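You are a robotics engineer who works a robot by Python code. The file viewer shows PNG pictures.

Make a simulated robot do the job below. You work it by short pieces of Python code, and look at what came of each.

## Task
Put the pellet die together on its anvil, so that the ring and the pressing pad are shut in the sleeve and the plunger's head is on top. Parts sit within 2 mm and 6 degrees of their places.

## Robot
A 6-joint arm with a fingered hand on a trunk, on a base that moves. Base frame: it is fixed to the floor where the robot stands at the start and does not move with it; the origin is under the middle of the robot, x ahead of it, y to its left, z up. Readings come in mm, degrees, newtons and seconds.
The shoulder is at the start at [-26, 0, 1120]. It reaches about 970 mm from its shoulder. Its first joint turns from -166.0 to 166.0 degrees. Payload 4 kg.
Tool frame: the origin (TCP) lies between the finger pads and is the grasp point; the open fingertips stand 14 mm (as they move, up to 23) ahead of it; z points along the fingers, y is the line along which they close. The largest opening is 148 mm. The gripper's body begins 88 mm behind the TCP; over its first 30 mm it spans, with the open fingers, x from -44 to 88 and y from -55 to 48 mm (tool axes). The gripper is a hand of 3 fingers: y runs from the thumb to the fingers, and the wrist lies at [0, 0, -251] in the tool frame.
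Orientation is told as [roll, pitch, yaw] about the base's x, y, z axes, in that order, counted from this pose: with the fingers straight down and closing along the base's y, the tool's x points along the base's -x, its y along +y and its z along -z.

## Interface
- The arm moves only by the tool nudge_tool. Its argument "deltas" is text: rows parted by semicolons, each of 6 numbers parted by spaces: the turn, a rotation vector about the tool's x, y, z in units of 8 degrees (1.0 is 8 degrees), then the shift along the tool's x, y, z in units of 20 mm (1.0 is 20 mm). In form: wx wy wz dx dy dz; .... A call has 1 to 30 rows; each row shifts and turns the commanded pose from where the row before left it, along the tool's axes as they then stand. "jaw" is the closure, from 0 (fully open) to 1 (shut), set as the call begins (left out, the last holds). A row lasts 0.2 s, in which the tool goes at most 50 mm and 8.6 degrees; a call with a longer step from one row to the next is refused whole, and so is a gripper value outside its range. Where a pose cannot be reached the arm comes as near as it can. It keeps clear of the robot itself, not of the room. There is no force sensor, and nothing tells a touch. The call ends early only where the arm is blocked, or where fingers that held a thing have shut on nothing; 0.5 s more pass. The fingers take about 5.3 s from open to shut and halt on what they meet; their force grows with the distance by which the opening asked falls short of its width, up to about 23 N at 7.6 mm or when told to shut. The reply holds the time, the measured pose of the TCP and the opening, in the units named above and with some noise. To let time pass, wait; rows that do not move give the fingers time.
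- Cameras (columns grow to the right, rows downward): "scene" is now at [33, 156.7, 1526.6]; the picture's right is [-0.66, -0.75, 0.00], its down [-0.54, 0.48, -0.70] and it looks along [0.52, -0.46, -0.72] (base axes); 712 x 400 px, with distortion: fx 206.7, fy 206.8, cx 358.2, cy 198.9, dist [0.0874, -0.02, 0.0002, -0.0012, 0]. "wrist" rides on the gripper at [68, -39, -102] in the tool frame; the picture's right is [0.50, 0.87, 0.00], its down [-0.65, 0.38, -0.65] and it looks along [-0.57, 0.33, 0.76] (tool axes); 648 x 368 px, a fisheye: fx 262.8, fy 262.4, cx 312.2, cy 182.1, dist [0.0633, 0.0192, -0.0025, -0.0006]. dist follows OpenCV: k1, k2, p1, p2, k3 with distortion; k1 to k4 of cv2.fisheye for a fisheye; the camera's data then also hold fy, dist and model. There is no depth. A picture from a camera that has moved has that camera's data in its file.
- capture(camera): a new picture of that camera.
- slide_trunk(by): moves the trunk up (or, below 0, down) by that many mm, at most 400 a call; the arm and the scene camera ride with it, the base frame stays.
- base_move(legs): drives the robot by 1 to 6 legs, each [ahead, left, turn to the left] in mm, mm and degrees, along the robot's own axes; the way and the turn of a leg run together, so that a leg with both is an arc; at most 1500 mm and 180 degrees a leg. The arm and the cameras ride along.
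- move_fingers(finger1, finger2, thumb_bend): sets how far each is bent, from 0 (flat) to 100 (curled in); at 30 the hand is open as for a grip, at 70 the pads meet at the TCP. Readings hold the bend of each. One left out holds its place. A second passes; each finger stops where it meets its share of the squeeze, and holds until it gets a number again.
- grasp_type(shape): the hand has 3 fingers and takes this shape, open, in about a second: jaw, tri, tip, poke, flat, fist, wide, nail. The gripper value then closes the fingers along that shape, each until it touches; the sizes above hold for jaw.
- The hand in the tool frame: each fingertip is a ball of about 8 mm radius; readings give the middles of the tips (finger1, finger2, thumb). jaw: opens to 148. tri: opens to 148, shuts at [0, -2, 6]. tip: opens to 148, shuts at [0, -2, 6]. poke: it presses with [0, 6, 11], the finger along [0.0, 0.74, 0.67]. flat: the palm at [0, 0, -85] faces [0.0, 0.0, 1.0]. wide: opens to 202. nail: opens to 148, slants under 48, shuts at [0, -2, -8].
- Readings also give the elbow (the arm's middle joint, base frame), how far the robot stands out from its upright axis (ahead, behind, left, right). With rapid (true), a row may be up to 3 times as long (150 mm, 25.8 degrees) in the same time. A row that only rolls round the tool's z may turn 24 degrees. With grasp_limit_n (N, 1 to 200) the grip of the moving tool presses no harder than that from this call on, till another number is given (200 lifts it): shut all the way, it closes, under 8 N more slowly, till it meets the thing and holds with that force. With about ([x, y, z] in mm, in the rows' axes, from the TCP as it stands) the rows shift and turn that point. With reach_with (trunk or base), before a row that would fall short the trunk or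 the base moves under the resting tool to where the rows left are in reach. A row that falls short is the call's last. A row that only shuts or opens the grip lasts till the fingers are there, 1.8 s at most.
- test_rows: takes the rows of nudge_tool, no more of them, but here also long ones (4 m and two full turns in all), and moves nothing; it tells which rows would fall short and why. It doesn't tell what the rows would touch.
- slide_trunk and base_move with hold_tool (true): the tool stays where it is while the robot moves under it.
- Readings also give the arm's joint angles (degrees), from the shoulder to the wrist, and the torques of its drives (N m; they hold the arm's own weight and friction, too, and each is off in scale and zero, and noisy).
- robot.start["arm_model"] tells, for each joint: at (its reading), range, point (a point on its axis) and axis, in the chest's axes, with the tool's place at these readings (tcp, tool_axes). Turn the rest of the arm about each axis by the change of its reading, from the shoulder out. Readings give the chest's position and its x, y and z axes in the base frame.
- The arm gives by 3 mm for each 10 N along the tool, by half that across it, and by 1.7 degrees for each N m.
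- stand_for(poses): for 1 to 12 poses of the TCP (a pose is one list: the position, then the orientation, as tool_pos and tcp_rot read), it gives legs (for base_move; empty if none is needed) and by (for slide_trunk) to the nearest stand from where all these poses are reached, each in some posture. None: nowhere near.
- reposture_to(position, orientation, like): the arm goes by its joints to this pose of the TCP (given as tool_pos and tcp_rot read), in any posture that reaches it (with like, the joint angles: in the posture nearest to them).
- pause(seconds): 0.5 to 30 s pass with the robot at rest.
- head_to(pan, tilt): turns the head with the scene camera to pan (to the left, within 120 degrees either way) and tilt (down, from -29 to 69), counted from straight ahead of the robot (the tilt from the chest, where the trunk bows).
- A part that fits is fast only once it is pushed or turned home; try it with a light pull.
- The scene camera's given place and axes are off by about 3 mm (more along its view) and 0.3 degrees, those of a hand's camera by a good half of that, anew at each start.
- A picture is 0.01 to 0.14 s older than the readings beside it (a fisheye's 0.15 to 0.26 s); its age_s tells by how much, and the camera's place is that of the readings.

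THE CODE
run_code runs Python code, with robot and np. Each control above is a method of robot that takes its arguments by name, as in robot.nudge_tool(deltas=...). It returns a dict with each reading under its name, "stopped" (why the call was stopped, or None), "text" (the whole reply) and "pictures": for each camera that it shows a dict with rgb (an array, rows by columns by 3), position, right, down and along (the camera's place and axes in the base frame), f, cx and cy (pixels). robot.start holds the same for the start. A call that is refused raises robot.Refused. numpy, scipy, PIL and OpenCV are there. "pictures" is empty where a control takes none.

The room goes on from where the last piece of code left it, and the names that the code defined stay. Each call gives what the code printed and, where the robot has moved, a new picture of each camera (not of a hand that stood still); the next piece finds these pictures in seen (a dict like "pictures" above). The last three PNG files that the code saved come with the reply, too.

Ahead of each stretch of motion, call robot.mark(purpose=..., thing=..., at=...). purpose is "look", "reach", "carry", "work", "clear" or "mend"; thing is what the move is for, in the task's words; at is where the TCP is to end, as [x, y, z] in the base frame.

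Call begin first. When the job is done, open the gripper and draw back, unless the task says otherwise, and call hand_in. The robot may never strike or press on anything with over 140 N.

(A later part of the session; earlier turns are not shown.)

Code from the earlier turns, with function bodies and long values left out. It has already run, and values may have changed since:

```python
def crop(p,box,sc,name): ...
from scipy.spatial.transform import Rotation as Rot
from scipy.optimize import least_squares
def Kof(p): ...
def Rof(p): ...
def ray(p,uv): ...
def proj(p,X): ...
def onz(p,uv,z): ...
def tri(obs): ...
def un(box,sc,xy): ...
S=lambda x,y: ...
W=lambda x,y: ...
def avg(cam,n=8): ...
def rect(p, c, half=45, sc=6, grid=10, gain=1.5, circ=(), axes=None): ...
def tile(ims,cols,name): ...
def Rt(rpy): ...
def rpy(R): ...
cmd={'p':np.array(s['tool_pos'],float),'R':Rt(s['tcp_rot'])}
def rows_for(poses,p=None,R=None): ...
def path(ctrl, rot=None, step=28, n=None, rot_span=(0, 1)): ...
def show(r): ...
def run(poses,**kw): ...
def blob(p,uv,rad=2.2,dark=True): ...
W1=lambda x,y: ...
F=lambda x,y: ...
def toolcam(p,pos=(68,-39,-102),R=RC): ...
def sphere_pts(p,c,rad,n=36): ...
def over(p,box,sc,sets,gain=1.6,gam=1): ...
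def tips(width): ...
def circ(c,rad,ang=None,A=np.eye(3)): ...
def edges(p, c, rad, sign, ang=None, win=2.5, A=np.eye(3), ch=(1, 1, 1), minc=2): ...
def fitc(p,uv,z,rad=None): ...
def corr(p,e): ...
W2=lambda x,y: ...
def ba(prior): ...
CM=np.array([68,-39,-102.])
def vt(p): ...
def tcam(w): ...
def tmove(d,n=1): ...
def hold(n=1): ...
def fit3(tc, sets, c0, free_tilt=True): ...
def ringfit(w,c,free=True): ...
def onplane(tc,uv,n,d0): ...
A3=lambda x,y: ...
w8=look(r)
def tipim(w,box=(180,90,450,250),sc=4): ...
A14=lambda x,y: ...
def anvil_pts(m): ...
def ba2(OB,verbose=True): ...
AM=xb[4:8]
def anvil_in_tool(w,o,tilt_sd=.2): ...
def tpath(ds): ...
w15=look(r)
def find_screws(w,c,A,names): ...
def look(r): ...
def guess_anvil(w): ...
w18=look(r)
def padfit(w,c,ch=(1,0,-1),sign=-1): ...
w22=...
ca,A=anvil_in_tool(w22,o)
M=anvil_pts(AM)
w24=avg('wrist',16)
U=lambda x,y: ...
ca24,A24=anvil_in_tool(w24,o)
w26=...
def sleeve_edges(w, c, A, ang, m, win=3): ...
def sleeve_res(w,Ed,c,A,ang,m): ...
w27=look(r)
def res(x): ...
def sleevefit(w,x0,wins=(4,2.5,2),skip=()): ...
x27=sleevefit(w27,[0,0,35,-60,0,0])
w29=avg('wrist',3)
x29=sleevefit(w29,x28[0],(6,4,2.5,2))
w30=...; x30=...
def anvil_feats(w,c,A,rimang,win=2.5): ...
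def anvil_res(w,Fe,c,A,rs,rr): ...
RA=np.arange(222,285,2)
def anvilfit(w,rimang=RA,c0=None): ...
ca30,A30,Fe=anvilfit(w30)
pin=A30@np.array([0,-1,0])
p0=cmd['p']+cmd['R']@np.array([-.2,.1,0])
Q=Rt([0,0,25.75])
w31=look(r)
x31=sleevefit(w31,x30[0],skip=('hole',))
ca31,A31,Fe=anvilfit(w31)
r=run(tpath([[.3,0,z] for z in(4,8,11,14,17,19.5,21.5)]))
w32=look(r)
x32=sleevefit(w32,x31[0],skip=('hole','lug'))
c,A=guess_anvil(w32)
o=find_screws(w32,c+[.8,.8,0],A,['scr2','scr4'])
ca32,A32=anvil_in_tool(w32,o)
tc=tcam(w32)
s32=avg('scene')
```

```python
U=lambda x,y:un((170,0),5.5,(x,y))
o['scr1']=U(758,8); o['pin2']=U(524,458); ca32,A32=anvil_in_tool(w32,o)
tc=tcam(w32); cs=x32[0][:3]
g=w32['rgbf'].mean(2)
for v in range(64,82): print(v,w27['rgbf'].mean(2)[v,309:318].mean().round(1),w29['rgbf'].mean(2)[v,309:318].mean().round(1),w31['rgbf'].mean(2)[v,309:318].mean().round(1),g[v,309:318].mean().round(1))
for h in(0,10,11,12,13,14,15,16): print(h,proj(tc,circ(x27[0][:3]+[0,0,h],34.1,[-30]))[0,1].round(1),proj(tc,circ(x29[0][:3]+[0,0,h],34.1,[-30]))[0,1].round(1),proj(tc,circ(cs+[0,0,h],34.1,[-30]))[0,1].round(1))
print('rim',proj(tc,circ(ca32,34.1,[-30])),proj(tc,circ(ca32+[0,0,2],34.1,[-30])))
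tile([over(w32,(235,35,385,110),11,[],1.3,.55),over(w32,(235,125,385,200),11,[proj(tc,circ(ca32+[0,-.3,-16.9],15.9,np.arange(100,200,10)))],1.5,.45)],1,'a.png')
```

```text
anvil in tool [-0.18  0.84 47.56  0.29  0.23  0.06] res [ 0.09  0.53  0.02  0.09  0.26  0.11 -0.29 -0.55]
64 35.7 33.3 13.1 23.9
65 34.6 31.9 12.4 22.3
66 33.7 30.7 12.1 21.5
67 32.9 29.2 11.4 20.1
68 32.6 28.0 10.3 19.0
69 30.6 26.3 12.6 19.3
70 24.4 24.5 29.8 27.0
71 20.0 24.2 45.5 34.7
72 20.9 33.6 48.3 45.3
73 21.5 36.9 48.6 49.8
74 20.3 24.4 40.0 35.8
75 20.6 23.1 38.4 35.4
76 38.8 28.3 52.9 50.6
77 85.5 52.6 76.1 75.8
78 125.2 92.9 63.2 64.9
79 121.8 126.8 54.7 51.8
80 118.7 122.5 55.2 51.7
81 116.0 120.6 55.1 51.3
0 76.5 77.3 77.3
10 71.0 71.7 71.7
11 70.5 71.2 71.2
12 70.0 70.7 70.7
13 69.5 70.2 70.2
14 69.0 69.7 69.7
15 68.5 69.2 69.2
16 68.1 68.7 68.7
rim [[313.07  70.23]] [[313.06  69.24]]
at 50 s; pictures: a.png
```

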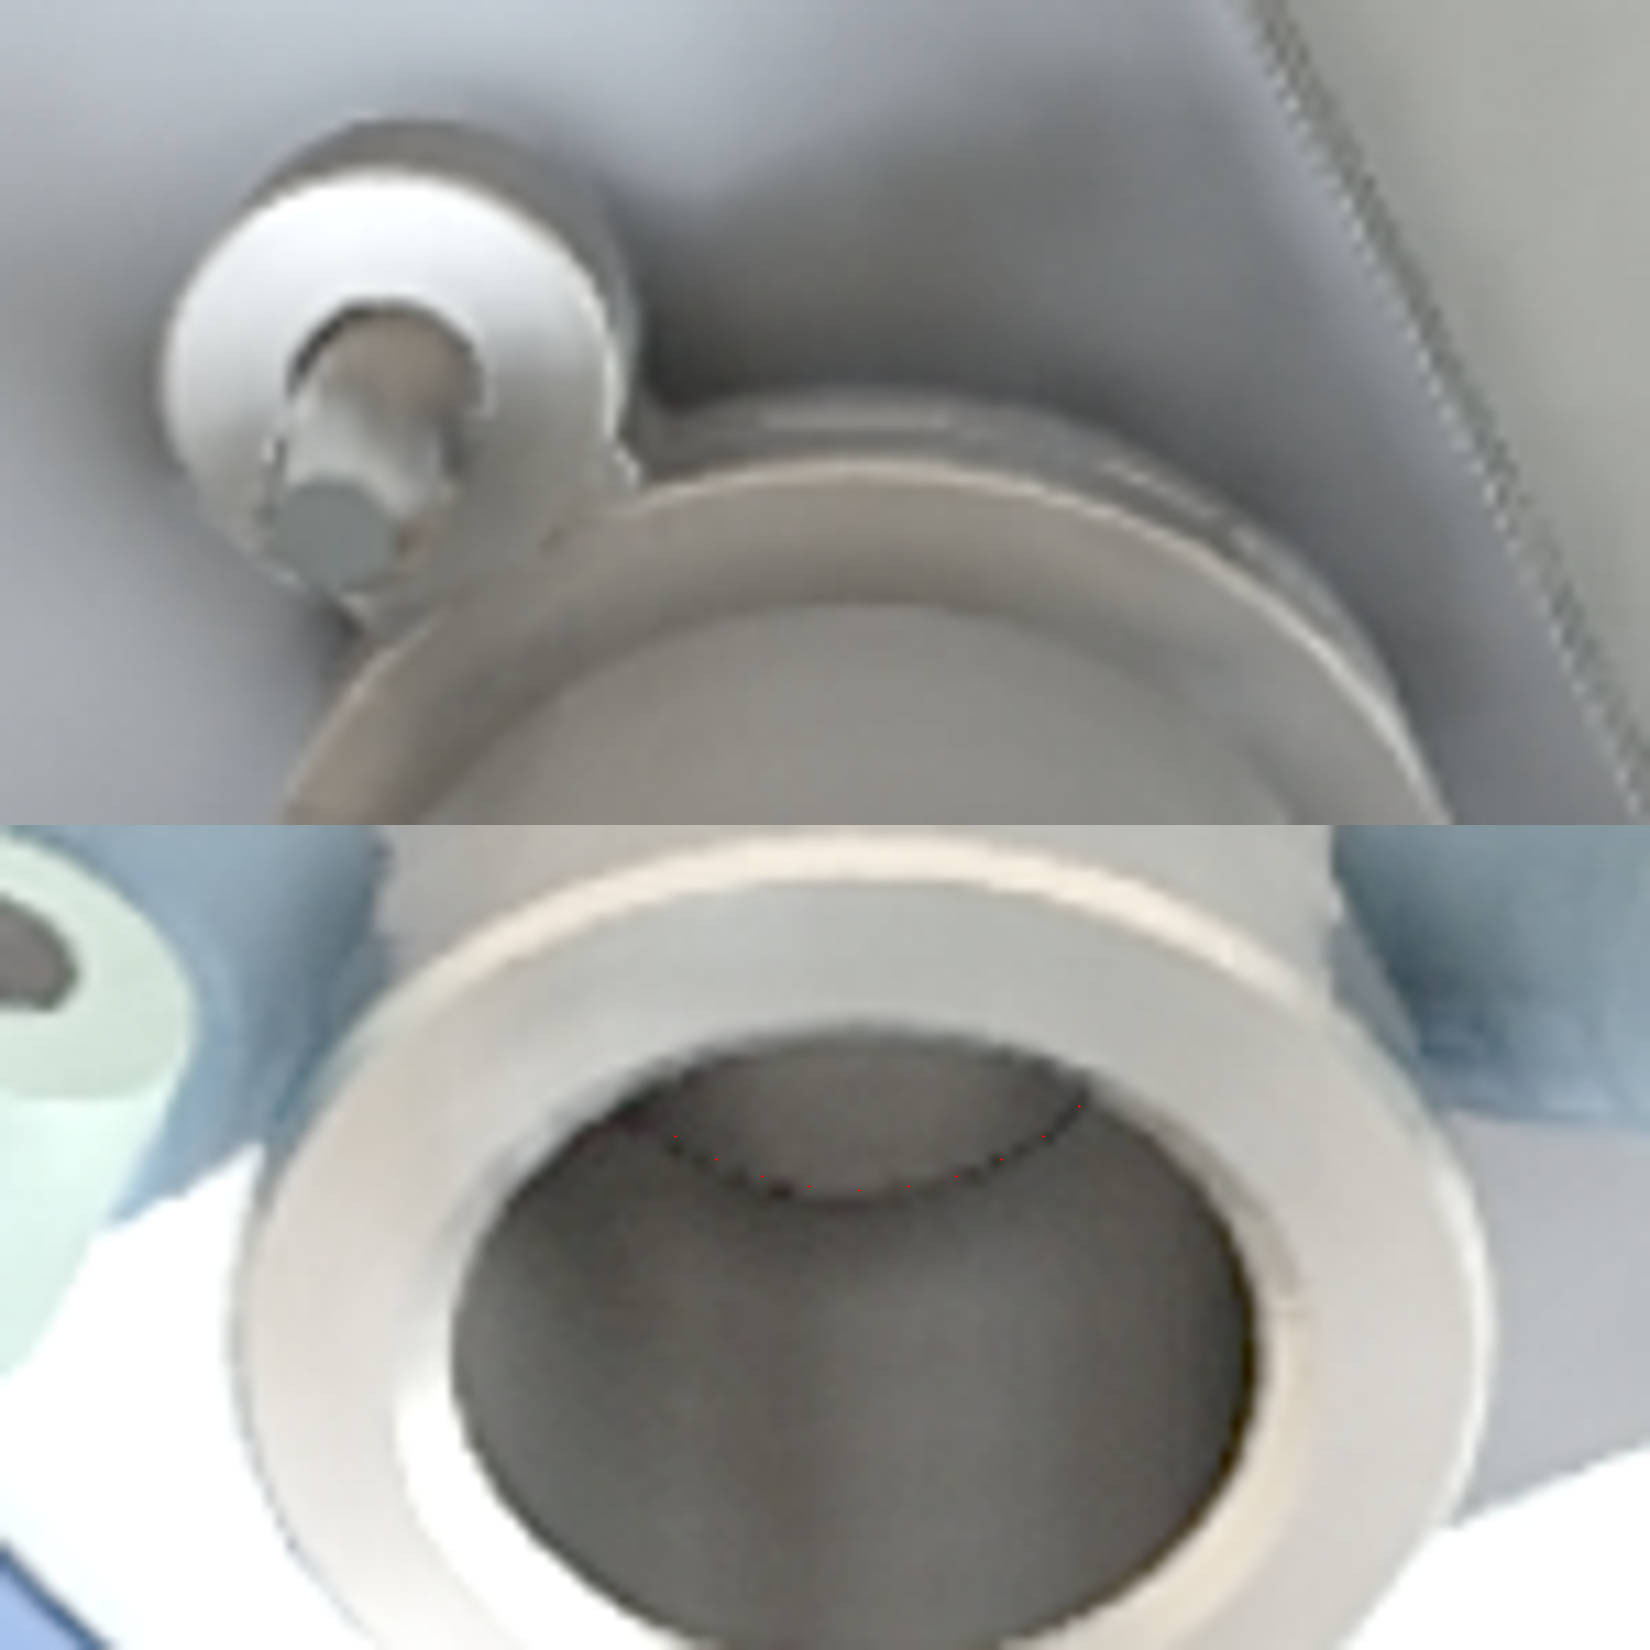

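```python
tc=tcam(w30)
for v in range(144,160): print(v,w30['rgbf'].mean(2)[v,310:316].mean().round(1))
for h in(0,4,6,7,8,9,10): print(h,proj(tc,circ(np.array([0,.6,34.1+h]),17.5,[150]))[0,1].round(1),proj(tc,circ(np.array([-.37,-.37,70+h]),17.5,[150]))[0,1].round(1))
for v in range(119,127): print(v,w26['rgbf'][v,309:315,2].mean().round(1))
# plunger from earlier pictures
pl=np.array([594.6,-282.4,922.6]); ims=[]
for w in(w8,w18,w15,w31):
    u,v=proj(w,pl-[0,0,30])[0].round().astype(int); h=70 if w is w8 or w is w18 else 55
    ims.append(over(w,(u-h,v-h,u+h,v+h),360/h,[proj(w,circ(pl,22)),proj(w,circ(pl-[0,0,1.2],23.2)),proj(w,circ(pl-[0,0,13],23.2)),proj(w,circ([pl[0],pl[1],854.5],17))],1.3,.55))
tile(ims,2,'a.png')
```

```text
144 54.1
145 57.0
146 55.6
147 56.0
148 58.0
149 40.7
150 21.5
151 12.8
152 14.2
153 15.3
154 15.6
155 16.5
156 23.3
157 26.1
158 26.2
159 26.7
0 156.5 128.5
4 152.9 126.0
6 151.2 124.7
7 150.3 124.1
8 149.5 123.5
9 148.6 122.9
10 147.8 122.3
119 0.4
120 0.4
121 0.8
122 2.1
123 8.3
124 16.5
125 19.6
126 20.1
at 50 s; pictures: a.png
```

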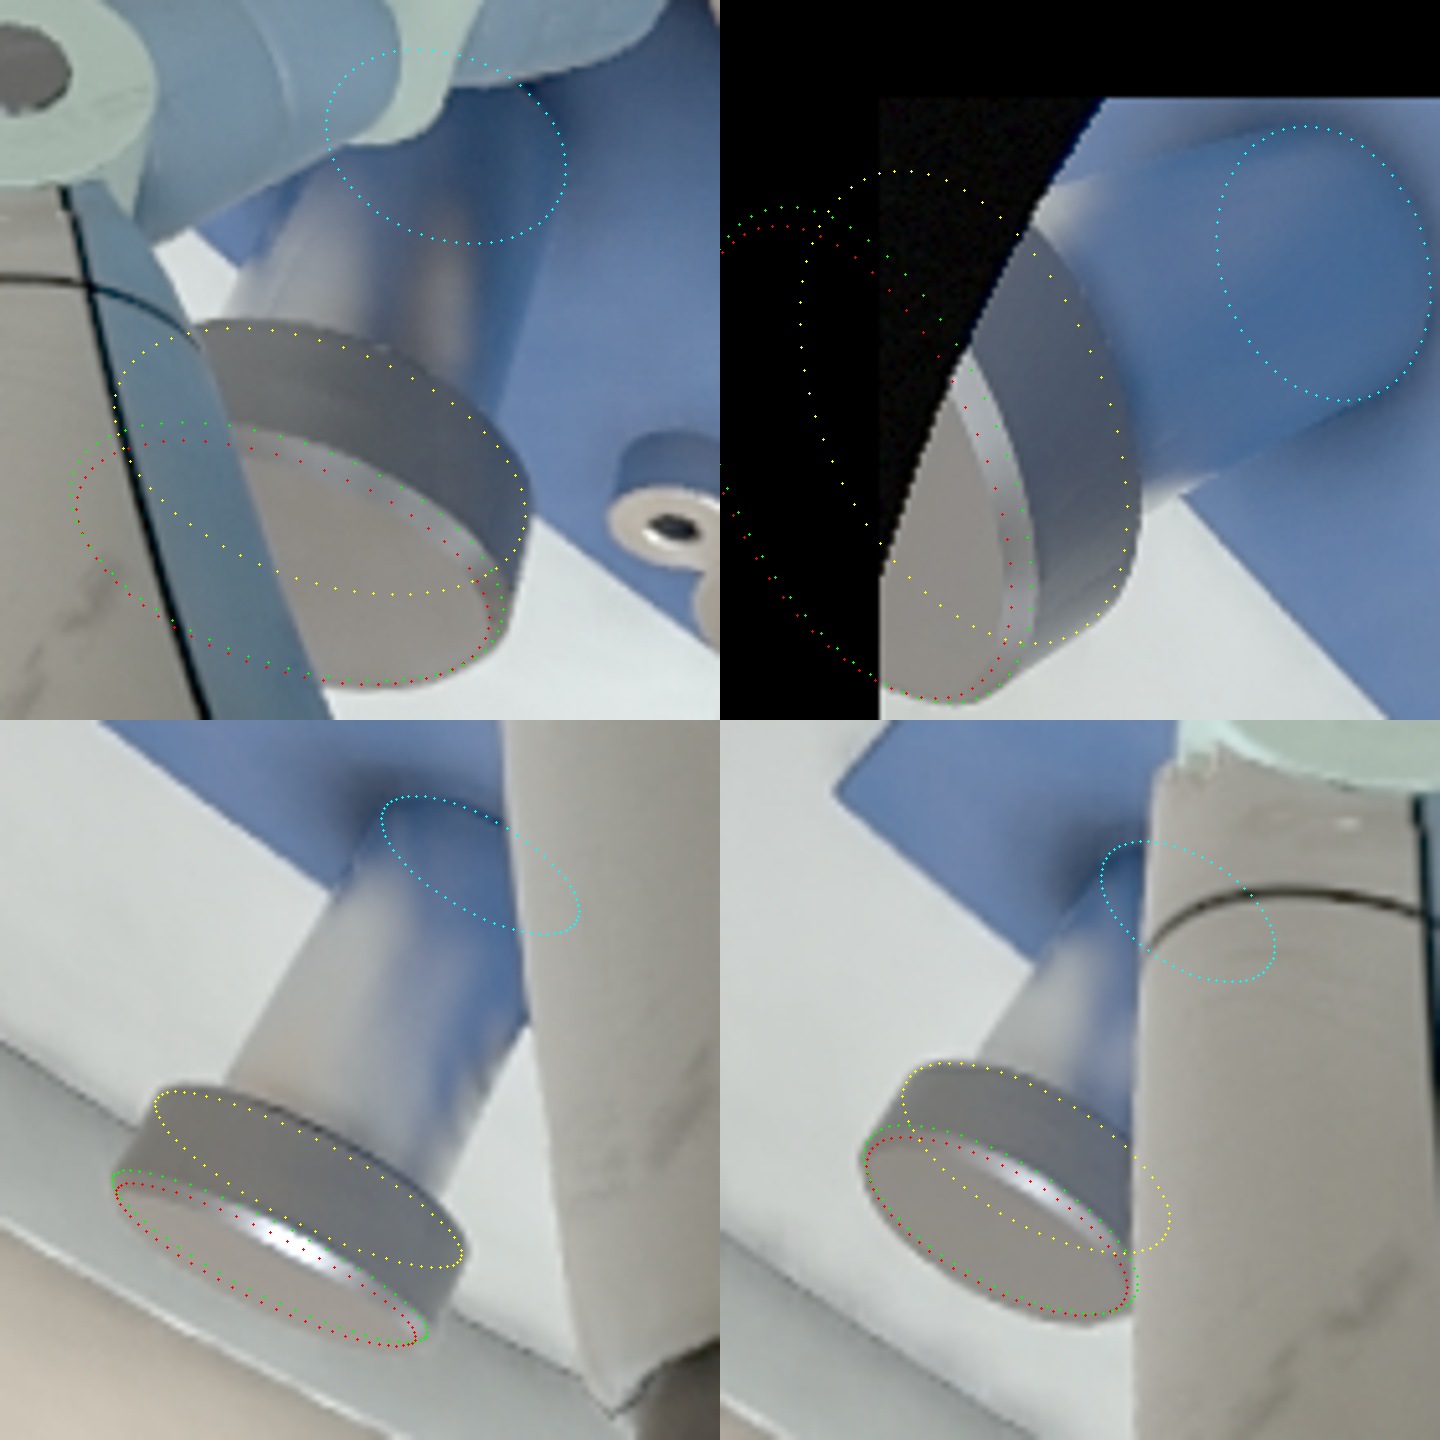

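```python
robot.mark(purpose='clear',thing='sleeve',at=[366,-257,918])
r=run(tpath([[0,0,-.7],[0,0,-1.5]]),jaw=0.56); w33=look(r)
x33=sleevefit(w33,np.r_[x32[0][:3]+[0,0,1],-60,0,0],skip=('hole',))
o=find_screws(w33,ca32,A32,['scr2','scr4']); ca33,A33=anvil_in_tool(w33,o)
if r['width']>58:
    robot.mark(purpose='reach',thing='plunger',at=[595,-282,921])
    P=path([[366.5,-256.5,975],[368,-257,992],[500,-272,972],[592,-282,978],[594.4,-282.4,946]],[0,0,26],step=30)
    for q,Q in P: print(q)
    r=run(P); w34=look(r)
    tc=tcam(w34); p,R=vt(w34); c=R.T@(np.array([594.6,-282.4,923.3])-p); print(c)
    over(w34,(210,50,420,230),7.5,[proj(tc,circ(c,21.8)),proj(tc,circ(c+[0,0,1.4],23.2))],1.3,.6).save('a.png')
```

```text
cmd [ 366.46 -256.55  915.  ] [ 0.    0.   25.75]
  stopped None
  time 51.7
  tool_pos [365.9, -258.9, 917.2]
  tcp_rot [-0.2, 0.1, 25.6]
  width 66.3
  bend [52.0, 52.0, 52.0]
  fingertips [[35.7, 20.6, 5.8], [-34.5, 21.0, 5.9], [-0.1, -40.1, 6.2]]
  joint angles [34.0, 25.2, 0.0, 110.8, 6.9, 37.7, -154.8]
  joint torques [1.59, -19.37, 0.07, -8.62, -0.15, 0.05, -0.02]
  chest position [-55.9, 0.3, 1124.8]
  robot x, y, heading [-1.1, -1.6, -0.1]
vt [ 366.19 -255.51  916.87] [-0.1   0.13 25.74]
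sleeve [  0.08   0.5   30.64 -60.63  -0.69  -0.6 ] 0.114
anvil in tool [-0.02  0.61 44.88  0.02  0.   -0.04] res [ 0.01 -0.02 -0.01  0.02]
[ 366.56 -256.56  925.59]
[ 367.91 -256.72  941.56]
[ 376.25 -257.71  959.96]
[ 396.79 -260.1   971.54]
[ 422.67 -263.07  975.98]
[ 450.42 -266.22  977.06]
[ 478.68 -269.42  976.36]
[ 506.4  -272.53  974.52]
[ 532.56 -275.46  971.75]
[ 556.1  -278.09  967.99]
[ 575.81 -280.29  962.81]
[ 589.73 -281.85  955.2 ]
[ 594.4 -282.4  946. ]
cmd [ 594.4 -282.4  946. ] [ 0.  0. 26.]
  stopped None
  time 54.8
  tool_pos [593.3, -282.7, 948.6]
  tcp_rot [0.0, 0.2, 25.6]
  width 66.3
  bend [52.0, 52.0, 52.0]
  fingertips [[35.7, 20.6, 5.8], [-34.5, 21.0, 5.9], [-0.1, -40.1, 6.2]]
  joint angles [25.1, 52.6, 0.0, 49.3, 3.3, 71.1, -141.6]
  joint torques [2.03, -27.7, 0.14, -11.52, -0.08, 0.0, -0.1]
  chest position [-55.9, 0.4, 1124.8]
  robot x, y, heading [-1.1, -1.6, -0.1]
vt [ 593.31 -282.29  946.97] [ 0.02  0.2  25.71]
[-1.19 -0.67 23.67]
at 55 s; pictures: scene, wrist, a.png
```

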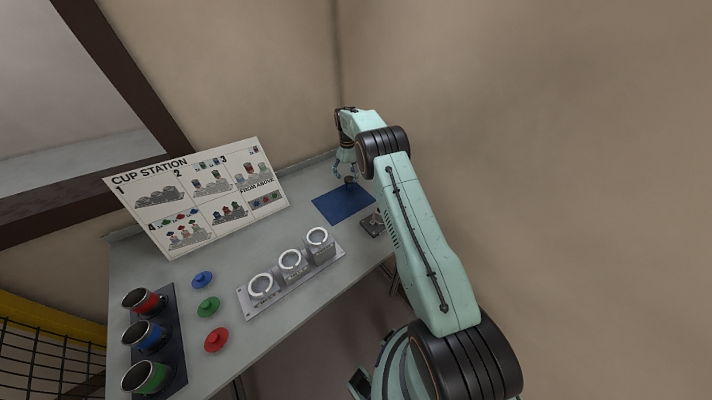

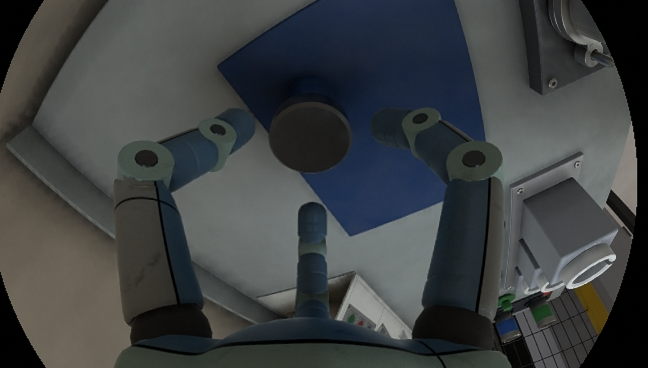

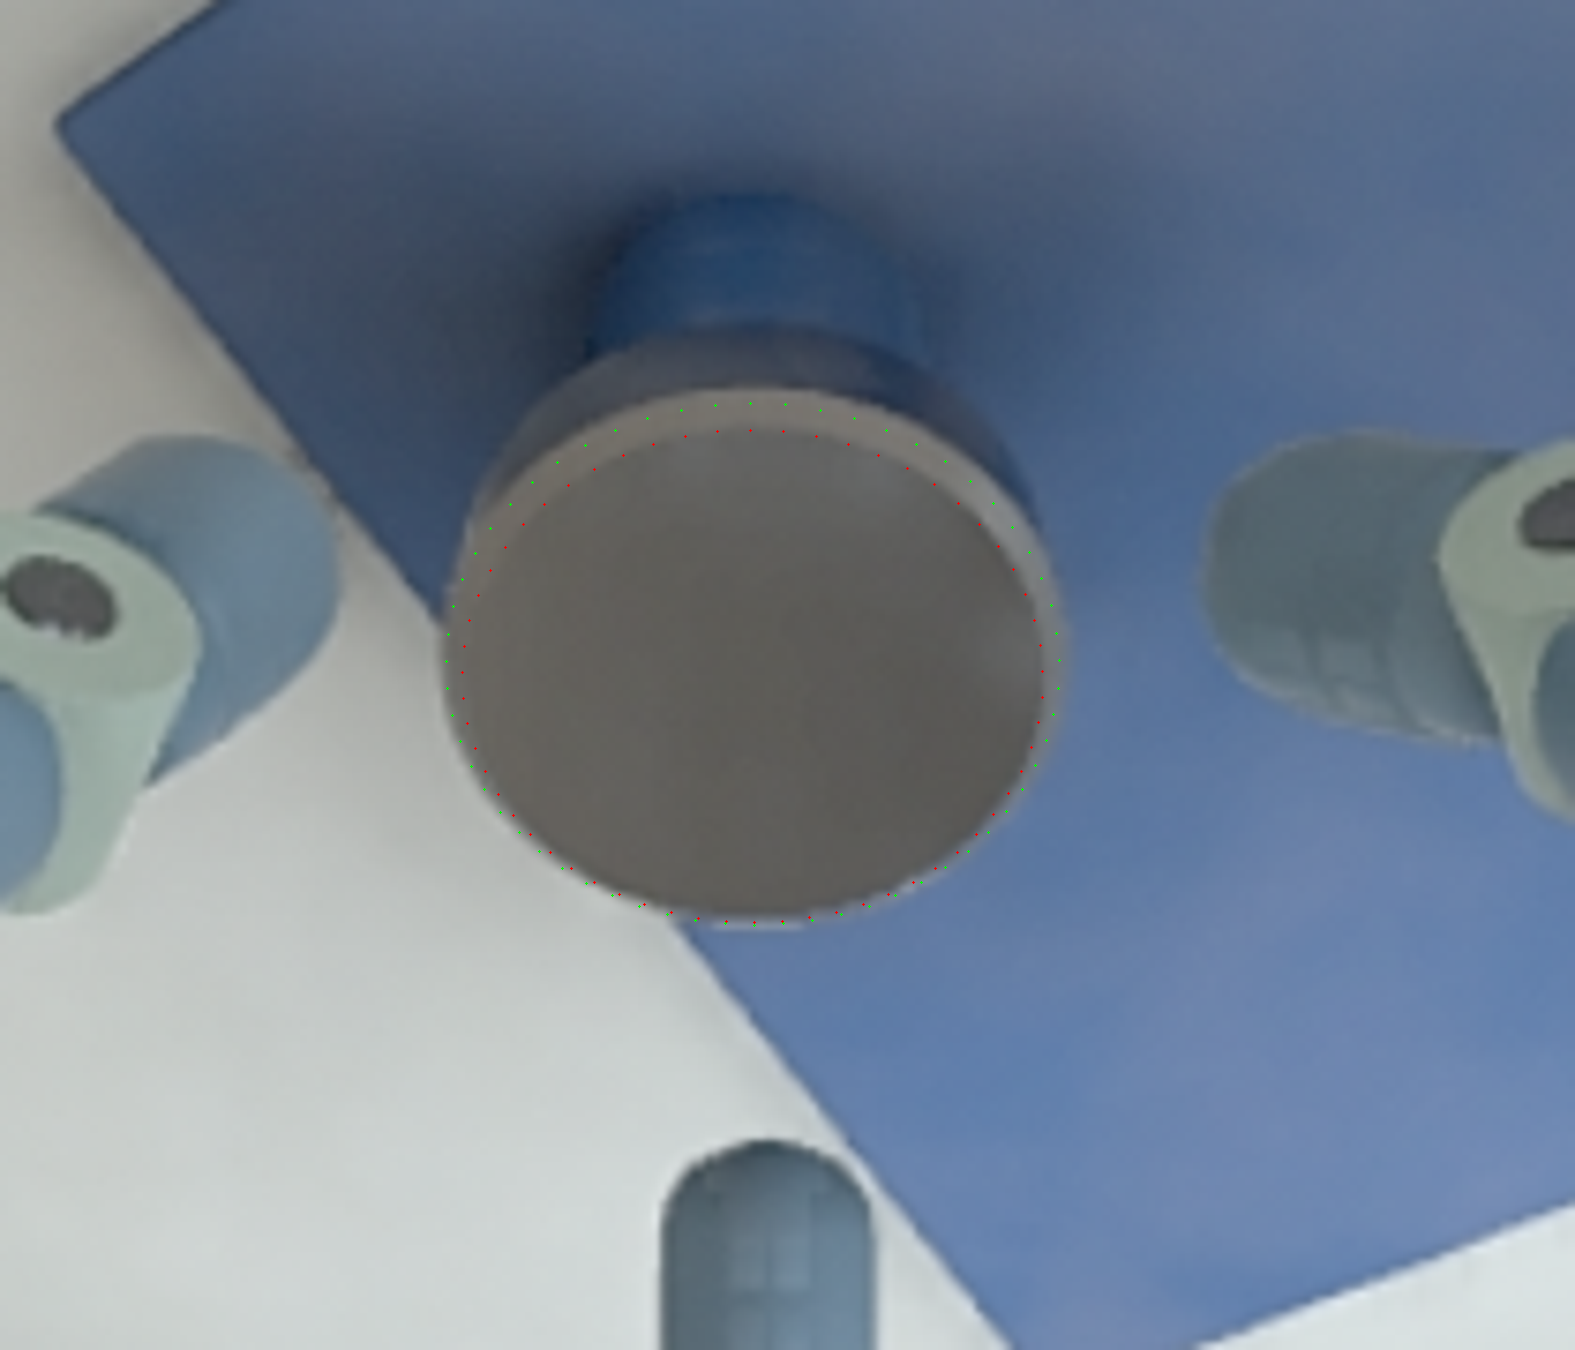

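```python
r=run(path([cmd['p']+cmd['R']@np.array([-1.2,-.7,27.5])],step=13),jaw=0.61); w35=look(r)
r=run(hold(1),jaw=1); w36=look(r)
PM=dict(ro=24.,ri=22.,hi=2.,hl=12.3,rs=17.,hs=66.5)
def pl_edges(w,c,A,win=3,minc=.6):
    # c: centre of the lower edge of the head's top chamfer
    tc=tcam(w); ax=A[:,2]; m=PM
    return dict(o=edges(tc,c,m['ro'],0,np.r_[np.arange(-75,16,3),np.arange(50,125,4),np.arange(178,252,4)],win=win,A=A,minc=minc,ch=(1,0,0)),
      i=edges(tc,c-ax*m['hi'],m['ri'],0,np.arange(-75,16,3),win=min(win,2.5),A=A,minc=minc),
      l=edges(tc,c+ax*m['hl'],m['ro'],0,np.arange(-68,9,3),win=win,A=A,minc=minc,ch=(1,0,0)),
      s=edges(tc,c+ax*m['hs'],m['rs'],0,np.arange(-90,31,4),win=win,A=A,minc=minc,ch=(1,0,0)))
def pl_res(w,Ed,c,A,m):
    tc=tcam(w); ax=A[:,2]; o=[]
    for k,cc,rad in(('o',c,m['ro']),('i',c-ax*m['hi'],m['ri']),('l',c+ax*m['hl'],m['ro']),('s',c+ax*m['hs'],m['rs'])):
        if len(Ed[k])==0: continue
        d=ray(tc,Ed[k]); t=((cc-CM)@ax)/(d@ax); o.append(np.linalg.norm(CM+d*t[:,None]-cc,axis=1)-rad)
    return np.concatenate(o)
Ea=pl_edges(w34,np.array([-1.2,-.7,26.2]),np.eye(3)); Eb=pl_edges(w35,np.array([0,0,-1.]),np.eye(3))
ks=['ro','ri','hl','hs']
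def res(x):
    m=dict(PM,**dict(zip(ks,x[8:]))); A=Rot.from_rotvec(np.radians([x[6],x[7],0])).as_matrix()
    return np.r_[pl_res(w34,Ea,x[:3],A,m),pl_res(w35,Eb,x[3:6],A,m),(x[2]-25.9)*.5,(x[2]-x[5]-27.3)*.5,(x[6:8]-[.2,0])*1.5]
f=least_squares(res,np.r_[-1.2,-.7,26.2,0,0,-1,0,0,[PM[k] for k in ks]],loss='cauchy',f_scale=.25); print(f.x,np.median(np.abs(f.fun)))
PM.update(dict(zip(ks,f.x[8:])))
def plfit(w,x0,wins=(3,2,2),skip=()):
    x=np.array(x0,float); AA=lambda x:Rot.from_rotvec(np.radians([x[3],x[4],0])).as_matrix()
    for win in wins:
        Ed=pl_edges(w,x[:3],AA(x),win)
        for k in skip: Ed[k]=np.zeros((0,2))
        f=least_squares(lambda x:pl_res(w,Ed,x[:3],AA(x),PM),x,loss='cauchy',f_scale=.2); x=f.x
    print('plunger',x,np.median(np.abs(f.fun)).round(3),'foot',x[:3]+AA(x)[:,2]*PM['hs']); return x,AA(x),Ed
x35=plfit(w35,np.r_[f.x[3:8]]); x36=plfit(w36,x35[0]+[0,0,-1.5,0,0],(4,2.5,2))
tile([over(w35,(230,75,400,225),5.5,list(x35[2].values()),1.3,.6),over(w36,(230,75,400,225),5.5,list(x36[2].values()),1.3,.6)],2,'a.png')
```

```text
cmd [ 595.79 -282.5   918.5 ] [ 0.  0. 26.]
  stopped None
  time 55.8
  tool_pos [595.6, -283.5, 920.2]
  tcp_rot [-0.1, 0.2, 25.6]
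  width 57.0
  bend [55.0, 55.0, 54.0]
  fingertips [[31.0, 17.2, 5.3], [-31.7, 18.6, 5.4], [0.2, -36.6, 7.1]]
  joint angles [24.9, 54.6, 0.0, 49.9, 3.4, 68.4, -141.6]
  joint torques [1.77, -29.03, -0.15, -10.66, -0.11, -0.06, -0.05]
  chest position [-55.8, 0.3, 1124.8]
  robot x, y, heading [-1.1, -1.6, -0.1]
vt [ 594.21 -282.21  920.63] [-0.07  0.27 25.68]
cmd [ 595.79 -282.5   918.5 ] [ 0.  0. 26.]
  stopped None
  time 57.0
  tool_pos [595.3, -285.2, 919.8]
  tcp_rot [-0.1, 0.2, 25.6]
  width 42.3
  bend [58.0, 60.0, 58.0]
  fingertips [[26.5, 15.9, 5.7], [-23.4, 13.2, 5.1], [-0.5, -28.2, 6.2]]
  joint angles [25.0, 54.6, 0.0, 50.0, 3.4, 68.3, -141.7]
  joint torques [1.59, -28.44, -0.1, -11.13, -0.16, 0.15, -0.04]
  chest position [-55.7, 0.2, 1124.8]
  robot x, y, heading [-1.1, -1.6, -0.1]
vt [ 595.89 -281.76  918.95] [-0.12  0.23 25.79]
[ 3.   -3.13 18.75  5.45 -3.22 -6.95  0.68 -0.01 22.32 20.42 11.48 58.02] 0.09968014409167303
plunger [ 5.27 -3.26 -6.62  0.74  0.05] 0.06 foot [ 5.32 -4.01 51.4 ]
plunger [ 5.04 -2.73 -8.59  0.94  0.  ] 0.084 foot [ 5.04 -3.68 49.42]
at 57 s; pictures: scene, wrist, a.png
```

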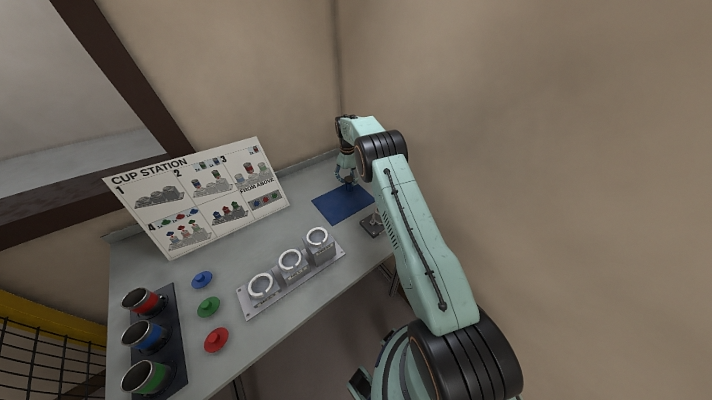

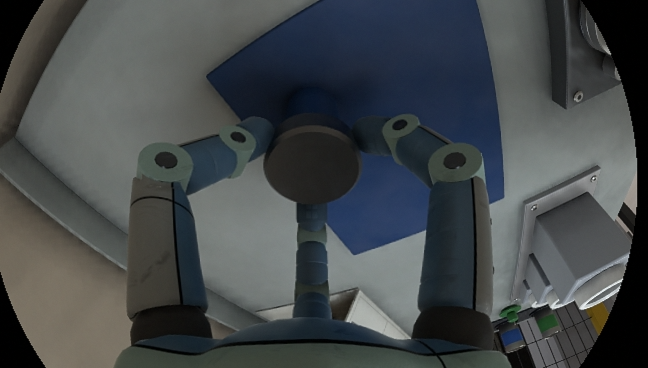

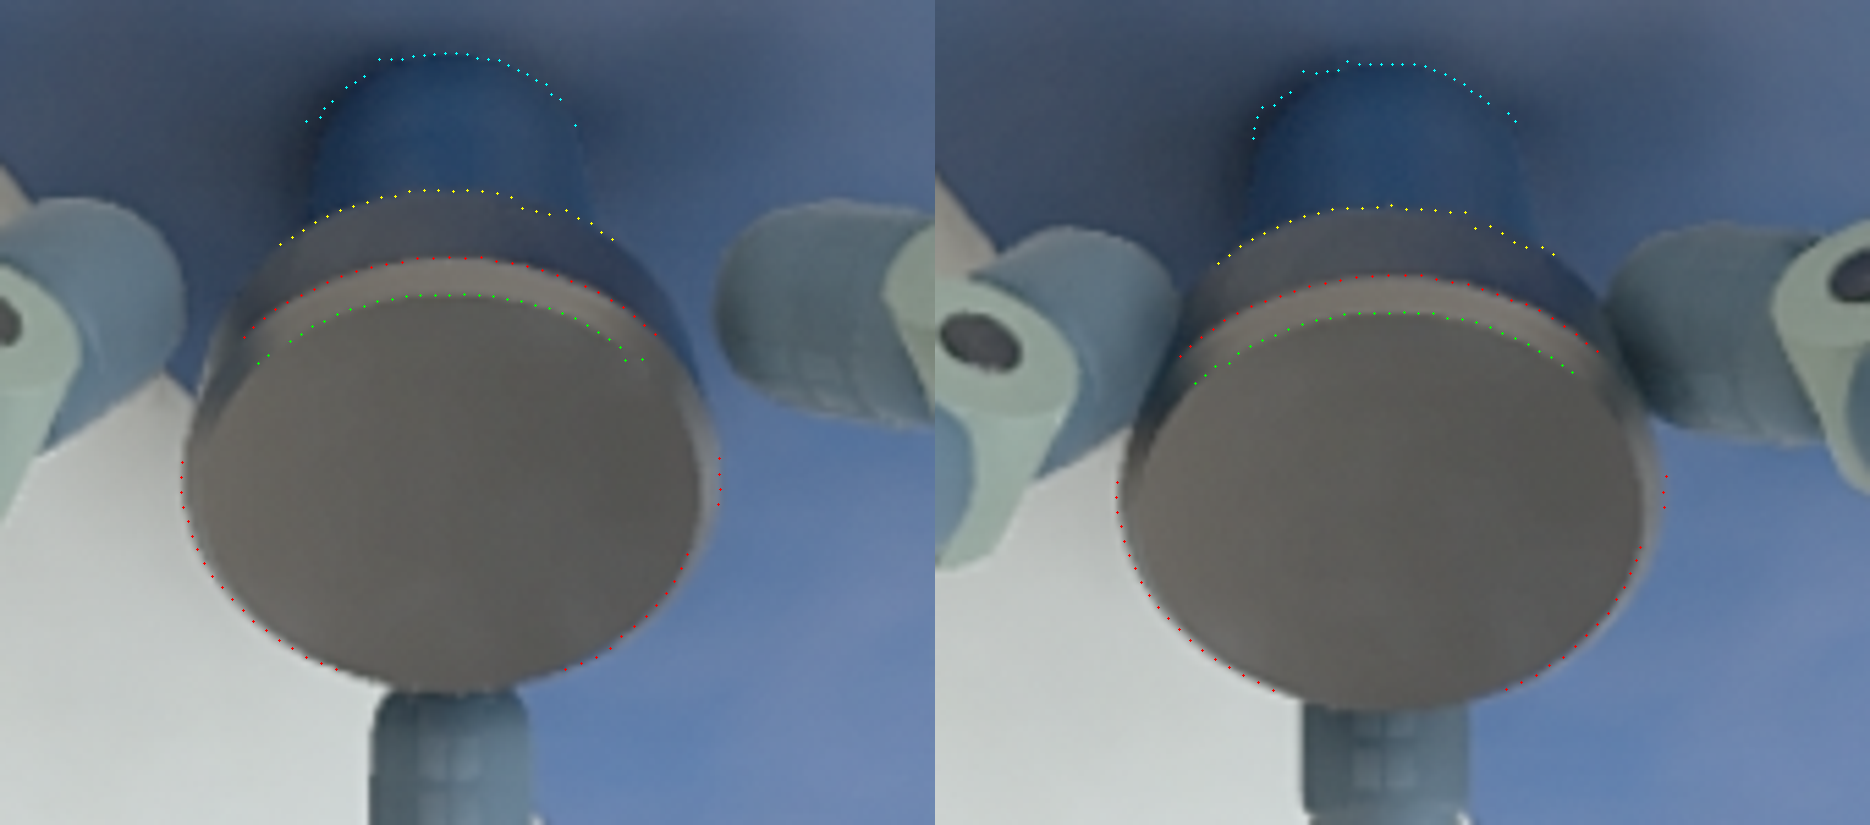

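```python
PM=dict(ro=24.,ri=22.,hi=2.,hl=12.3,rs=17.,hs=66.5)
def pl_edges(w,c,A,win=3,minc=.6):
    tc=tcam(w); ax=A[:,2]; m=PM
    return dict(o=edges(tc,c,m['ro'],0,np.r_[np.arange(-70,11,3),np.arange(50,125,4),np.arange(178,252,4)],win=win,A=A,minc=minc,ch=CH[0]),
      i=edges(tc,c-ax*m['hi'],m['ri'],0,np.arange(-70,11,3),win=min(win,2.5),A=A,minc=minc),
      l=edges(tc,c+ax*m['hl'],m['ro'],0,np.arange(-68,9,3),win=win,A=A,minc=minc,ch=CH[1]),
      s=edges(tc,c+ax*m['hs'],m['rs'],0,np.arange(-90,31,4),win=win,A=A,minc=minc,ch=CH[1]))
CH=[(1,1,1),(1,0,-.6)]
Ea=pl_edges(w34,np.array([-1.2,-.7,26.2]),np.eye(3)); Eb=pl_edges(w35,np.array([0,0,-1.]),np.eye(3))
ks=['ro','ri','hl','hs']
def res(x):
    m=dict(PM,**dict(zip(ks,x[4:]))); A=Rot.from_rotvec(np.radians([.2,0,0])).as_matrix()@vt(w35)[1].T@np.diag([1,-1,-1]); z=A[:,2]; A=Rot.from_rotvec(np.cross([0,0,1],z)).as_matrix()
    return np.r_[pl_res(w34,Ea,np.r_[x[:2],26.0],A,m),pl_res(w35,Eb,np.r_[x[2:4],-1.2],A,m)]
f=least_squares(res,np.r_[-1.2,-.7,0,0,[PM[k] for k in ks]],loss='cauchy',f_scale=.25); print(f.x,np.median(np.abs(f.fun)))
PM.update(dict(zip(ks,f.x[4:])))
x34=plfit(w34,[-1,-.7,26,0,0]);x35=plfit(w35,[0,0,-1.2,0,0]); x36=plfit(w36,x35[0]+[0,0,-1.5,0,0],(4,2.5,2))
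tile([over(w35,(230,75,400,225),5.5,list(x35[2].values()),1.3,.6),over(w36,(230,75,400,225),5.5,list(x36[2].values()),1.3,.6)],2,'a.png')
over(w34,(510,0,630,105),10,[],1.3,.6).save('b.png')
```

```text
[-0.95 -1.06  1.65 -1.16 23.56 21.49 12.24 65.6 ] 0.10141801894037528
plunger [-0.85 -1.06 25.81  0.16 -0.33] 0.114 foot [-1.23 -1.25 91.4 ]
plunger [ 1.55 -1.18 -1.01  0.2  -0.27] 0.08 foot [ 1.24 -1.41 64.58]
plunger [ 1.38 -0.6  -3.25  0.08 -0.31] 0.091 foot [ 1.03 -0.69 62.34]
at 57 s; pictures: a.png, b.png
```

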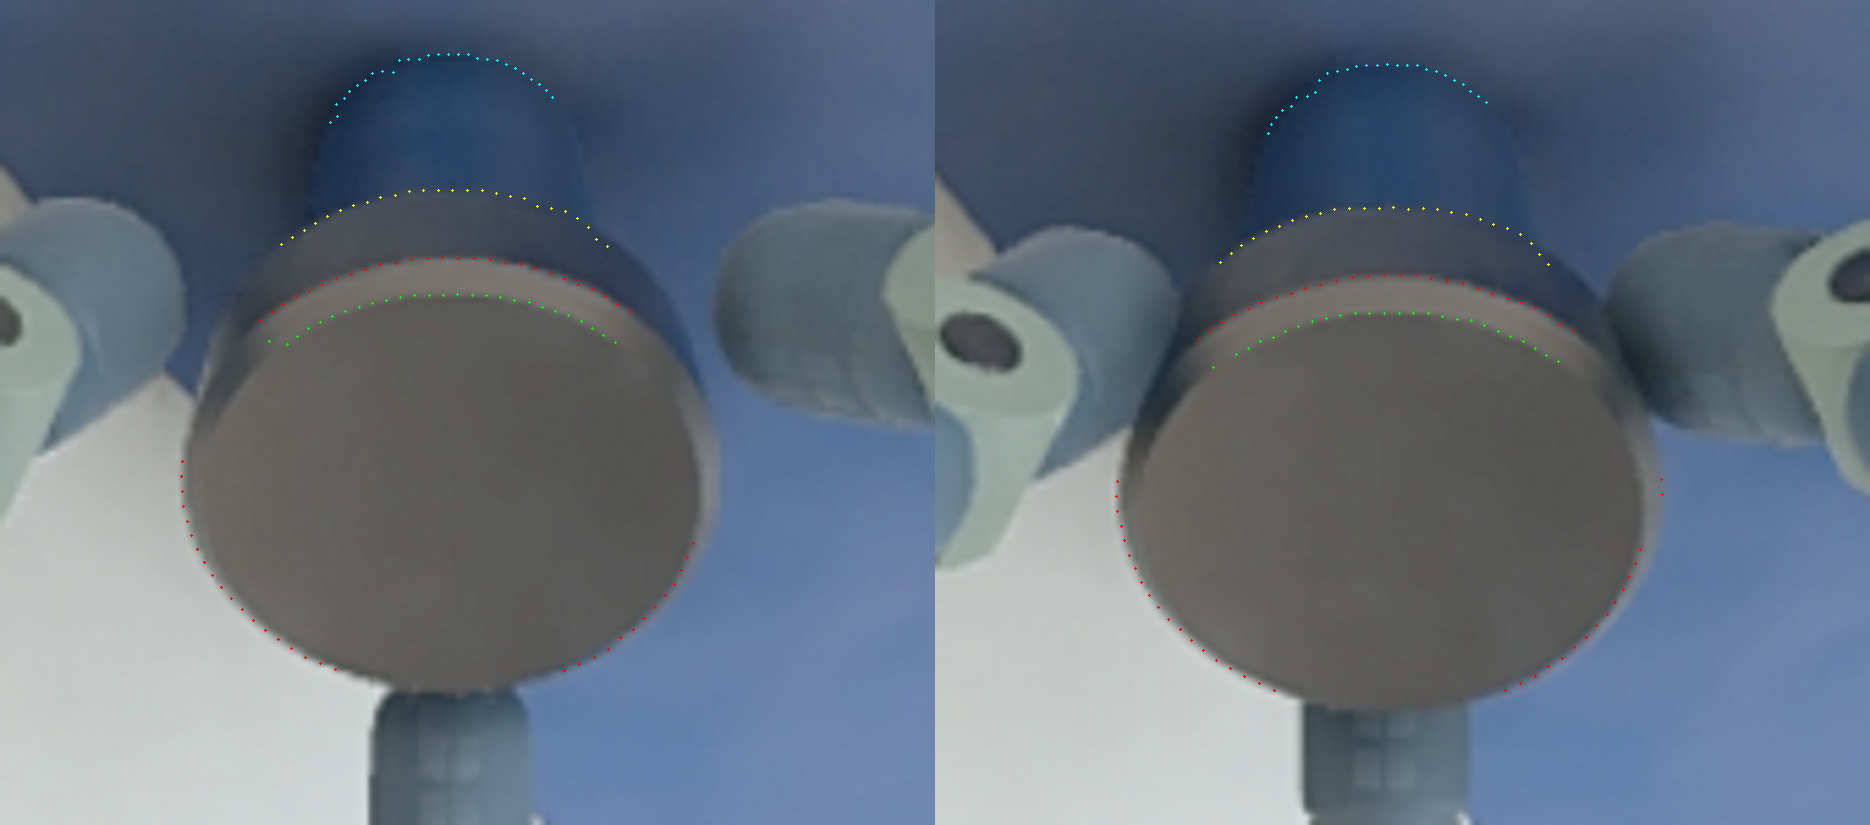

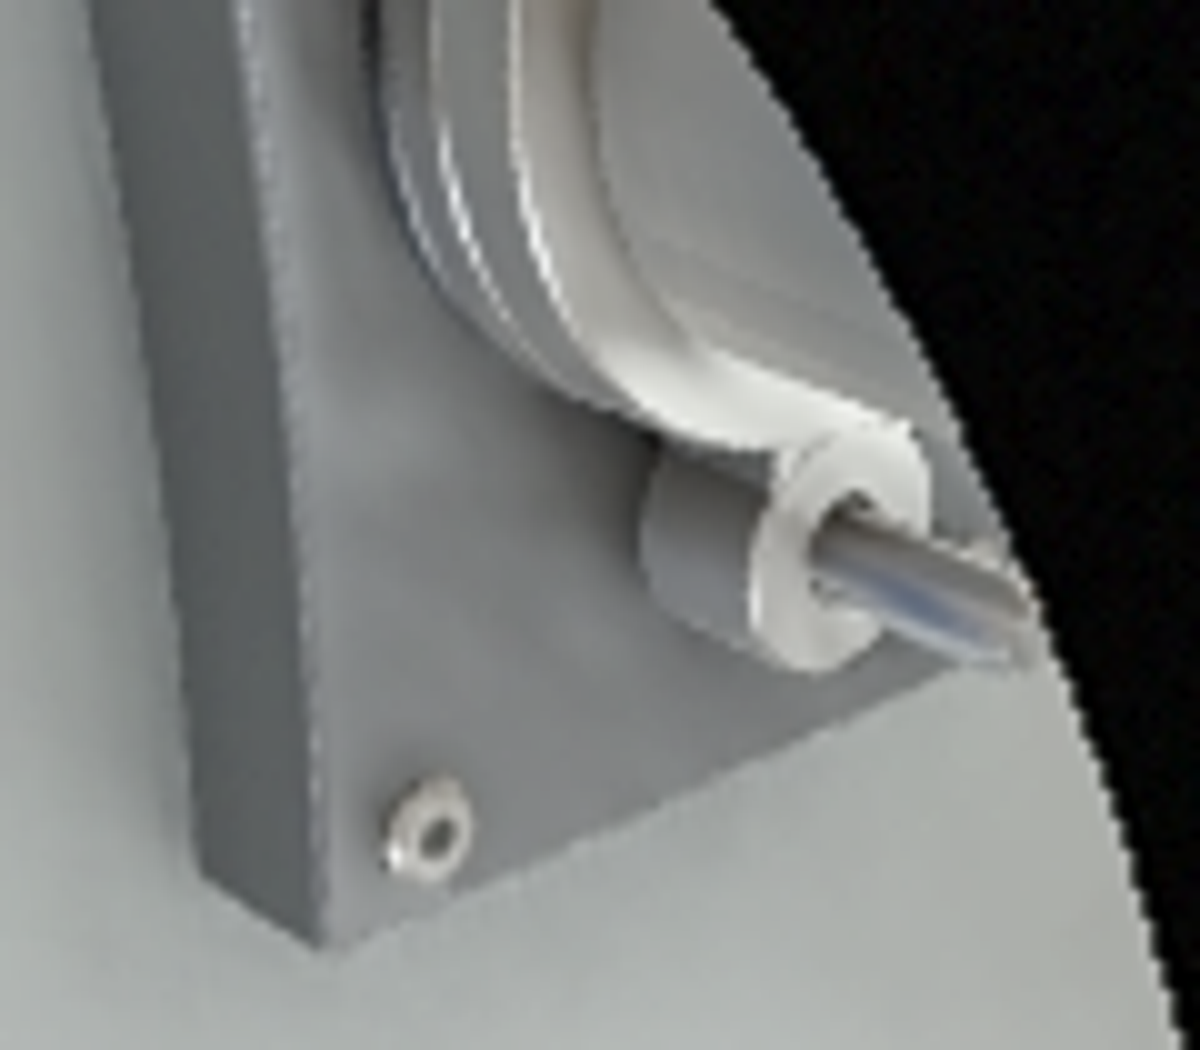

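```python
k=24/PM['ro']; PM=dict(ro=24.,ri=PM['ri']*k,hi=2.,hl=PM['hl']*k,rs=17.1,hs=66.3)
x36=plfit(w36,[.1,.1,-1.4,0,0])
robot.mark(purpose='carry',thing='plunger',at=[367,-256,952])
r=run([(cmd['p']+[0,0,z],cmd['R']) for z in(3,9)]); w37=avg('wrist',3); w37['r']=r
x37=plfit(w37,x36[0],(5,3,2))
if r['stopped'] is None and r['width']>39 and x37[0][2]<1.5 and np.abs(x37[0][3:]).max()<3:
    P=path([[595.8,-282.5,995],[520,-274,1015],[380,-258,1025],[366.6,-256.4,1022],[366.6,-256.4,996]],[0,0,26],step=26)
    for q,_ in P: print(q)
    r=run(P); w38=look(r)
    over(w38,(200,0,430,225),6.5,[],1.3,.6).save('a.png')
```

```text
plunger [ 0.27  0.04 -1.62  0.22 -0.05] 0.083 foot [ 0.22 -0.21 64.68]
cmd [ 595.79 -282.5   927.5 ] [ 0.  0. 26.]
  stopped None
  time 57.9
  tool_pos [596.2, -285.4, 929.5]
  tcp_rot [0.0, 0.2, 25.5]
  width 42.3
  bend [58.0, 60.0, 59.0]
  fingertips [[24.7, 16.3, 5.6], [-23.4, 13.2, 5.1], [-0.1, -27.5, 6.4]]
  joint angles [25.0, 54.1, 0.0, 49.6, 3.4, 69.3, -141.7]
  joint torques [1.9, -33.04, -0.1, -13.66, -0.14, 0.11, -0.01]
  chest position [-55.3, 0.0, 1124.8]
  robot x, y, heading [-1.1, -1.6, -0.1]
plunger [-0.06  0.75 -1.23  0.29 -0.55] 0.099 foot [-0.69  0.41 65.06]
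[ 595.22 -282.44  936.37]
[ 592.08 -282.08  949.08]
[ 583.92 -281.17  963.55]
[ 569.89 -279.58  977.09]
[ 551.23 -277.47  988.3 ]
[ 529.6  -275.02  997.19]
[ 506.26 -272.36 1004.11]
[ 482.16 -269.62 1009.4 ]
[ 458.12 -266.89 1013.26]
[ 434.88 -264.23 1015.77]
[ 413.15 -261.75 1016.89]
[ 393.67 -259.52 1016.31]
[ 377.45 -257.66 1013.07]
[ 367.88 -256.55 1004.75]
[ 366.6 -256.4  996. ]
cmd [ 366.6 -256.4  996. ] [ 0.  0. 26.]
  stopped None
  time 61.1
  tool_pos [365.7, -257.3, 998.7]
  tcp_rot [-0.1, 0.1, 25.5]
  width 42.1
  bend [58.0, 60.0, 59.0]
  fingertips [[26.6, 15.8, 6.0], [-23.0, 13.9, 5.4], [-0.1, -27.5, 6.4]]
  joint angles [34.7, 16.9, 0.0, 107.8, 5.8, 48.9, -154.0]
  joint torques [1.79, -20.35, -0.13, -11.84, -0.2, -0.01, -0.06]
  chest position [-55.4, 0.0, 1124.8]
  robot x, y, heading [-1.1, -1.6, -0.1]
vt [ 366.33 -256.8   998.42] [-0.02  0.15 25.71]
at 61 s; pictures: scene, wrist, a.png
```

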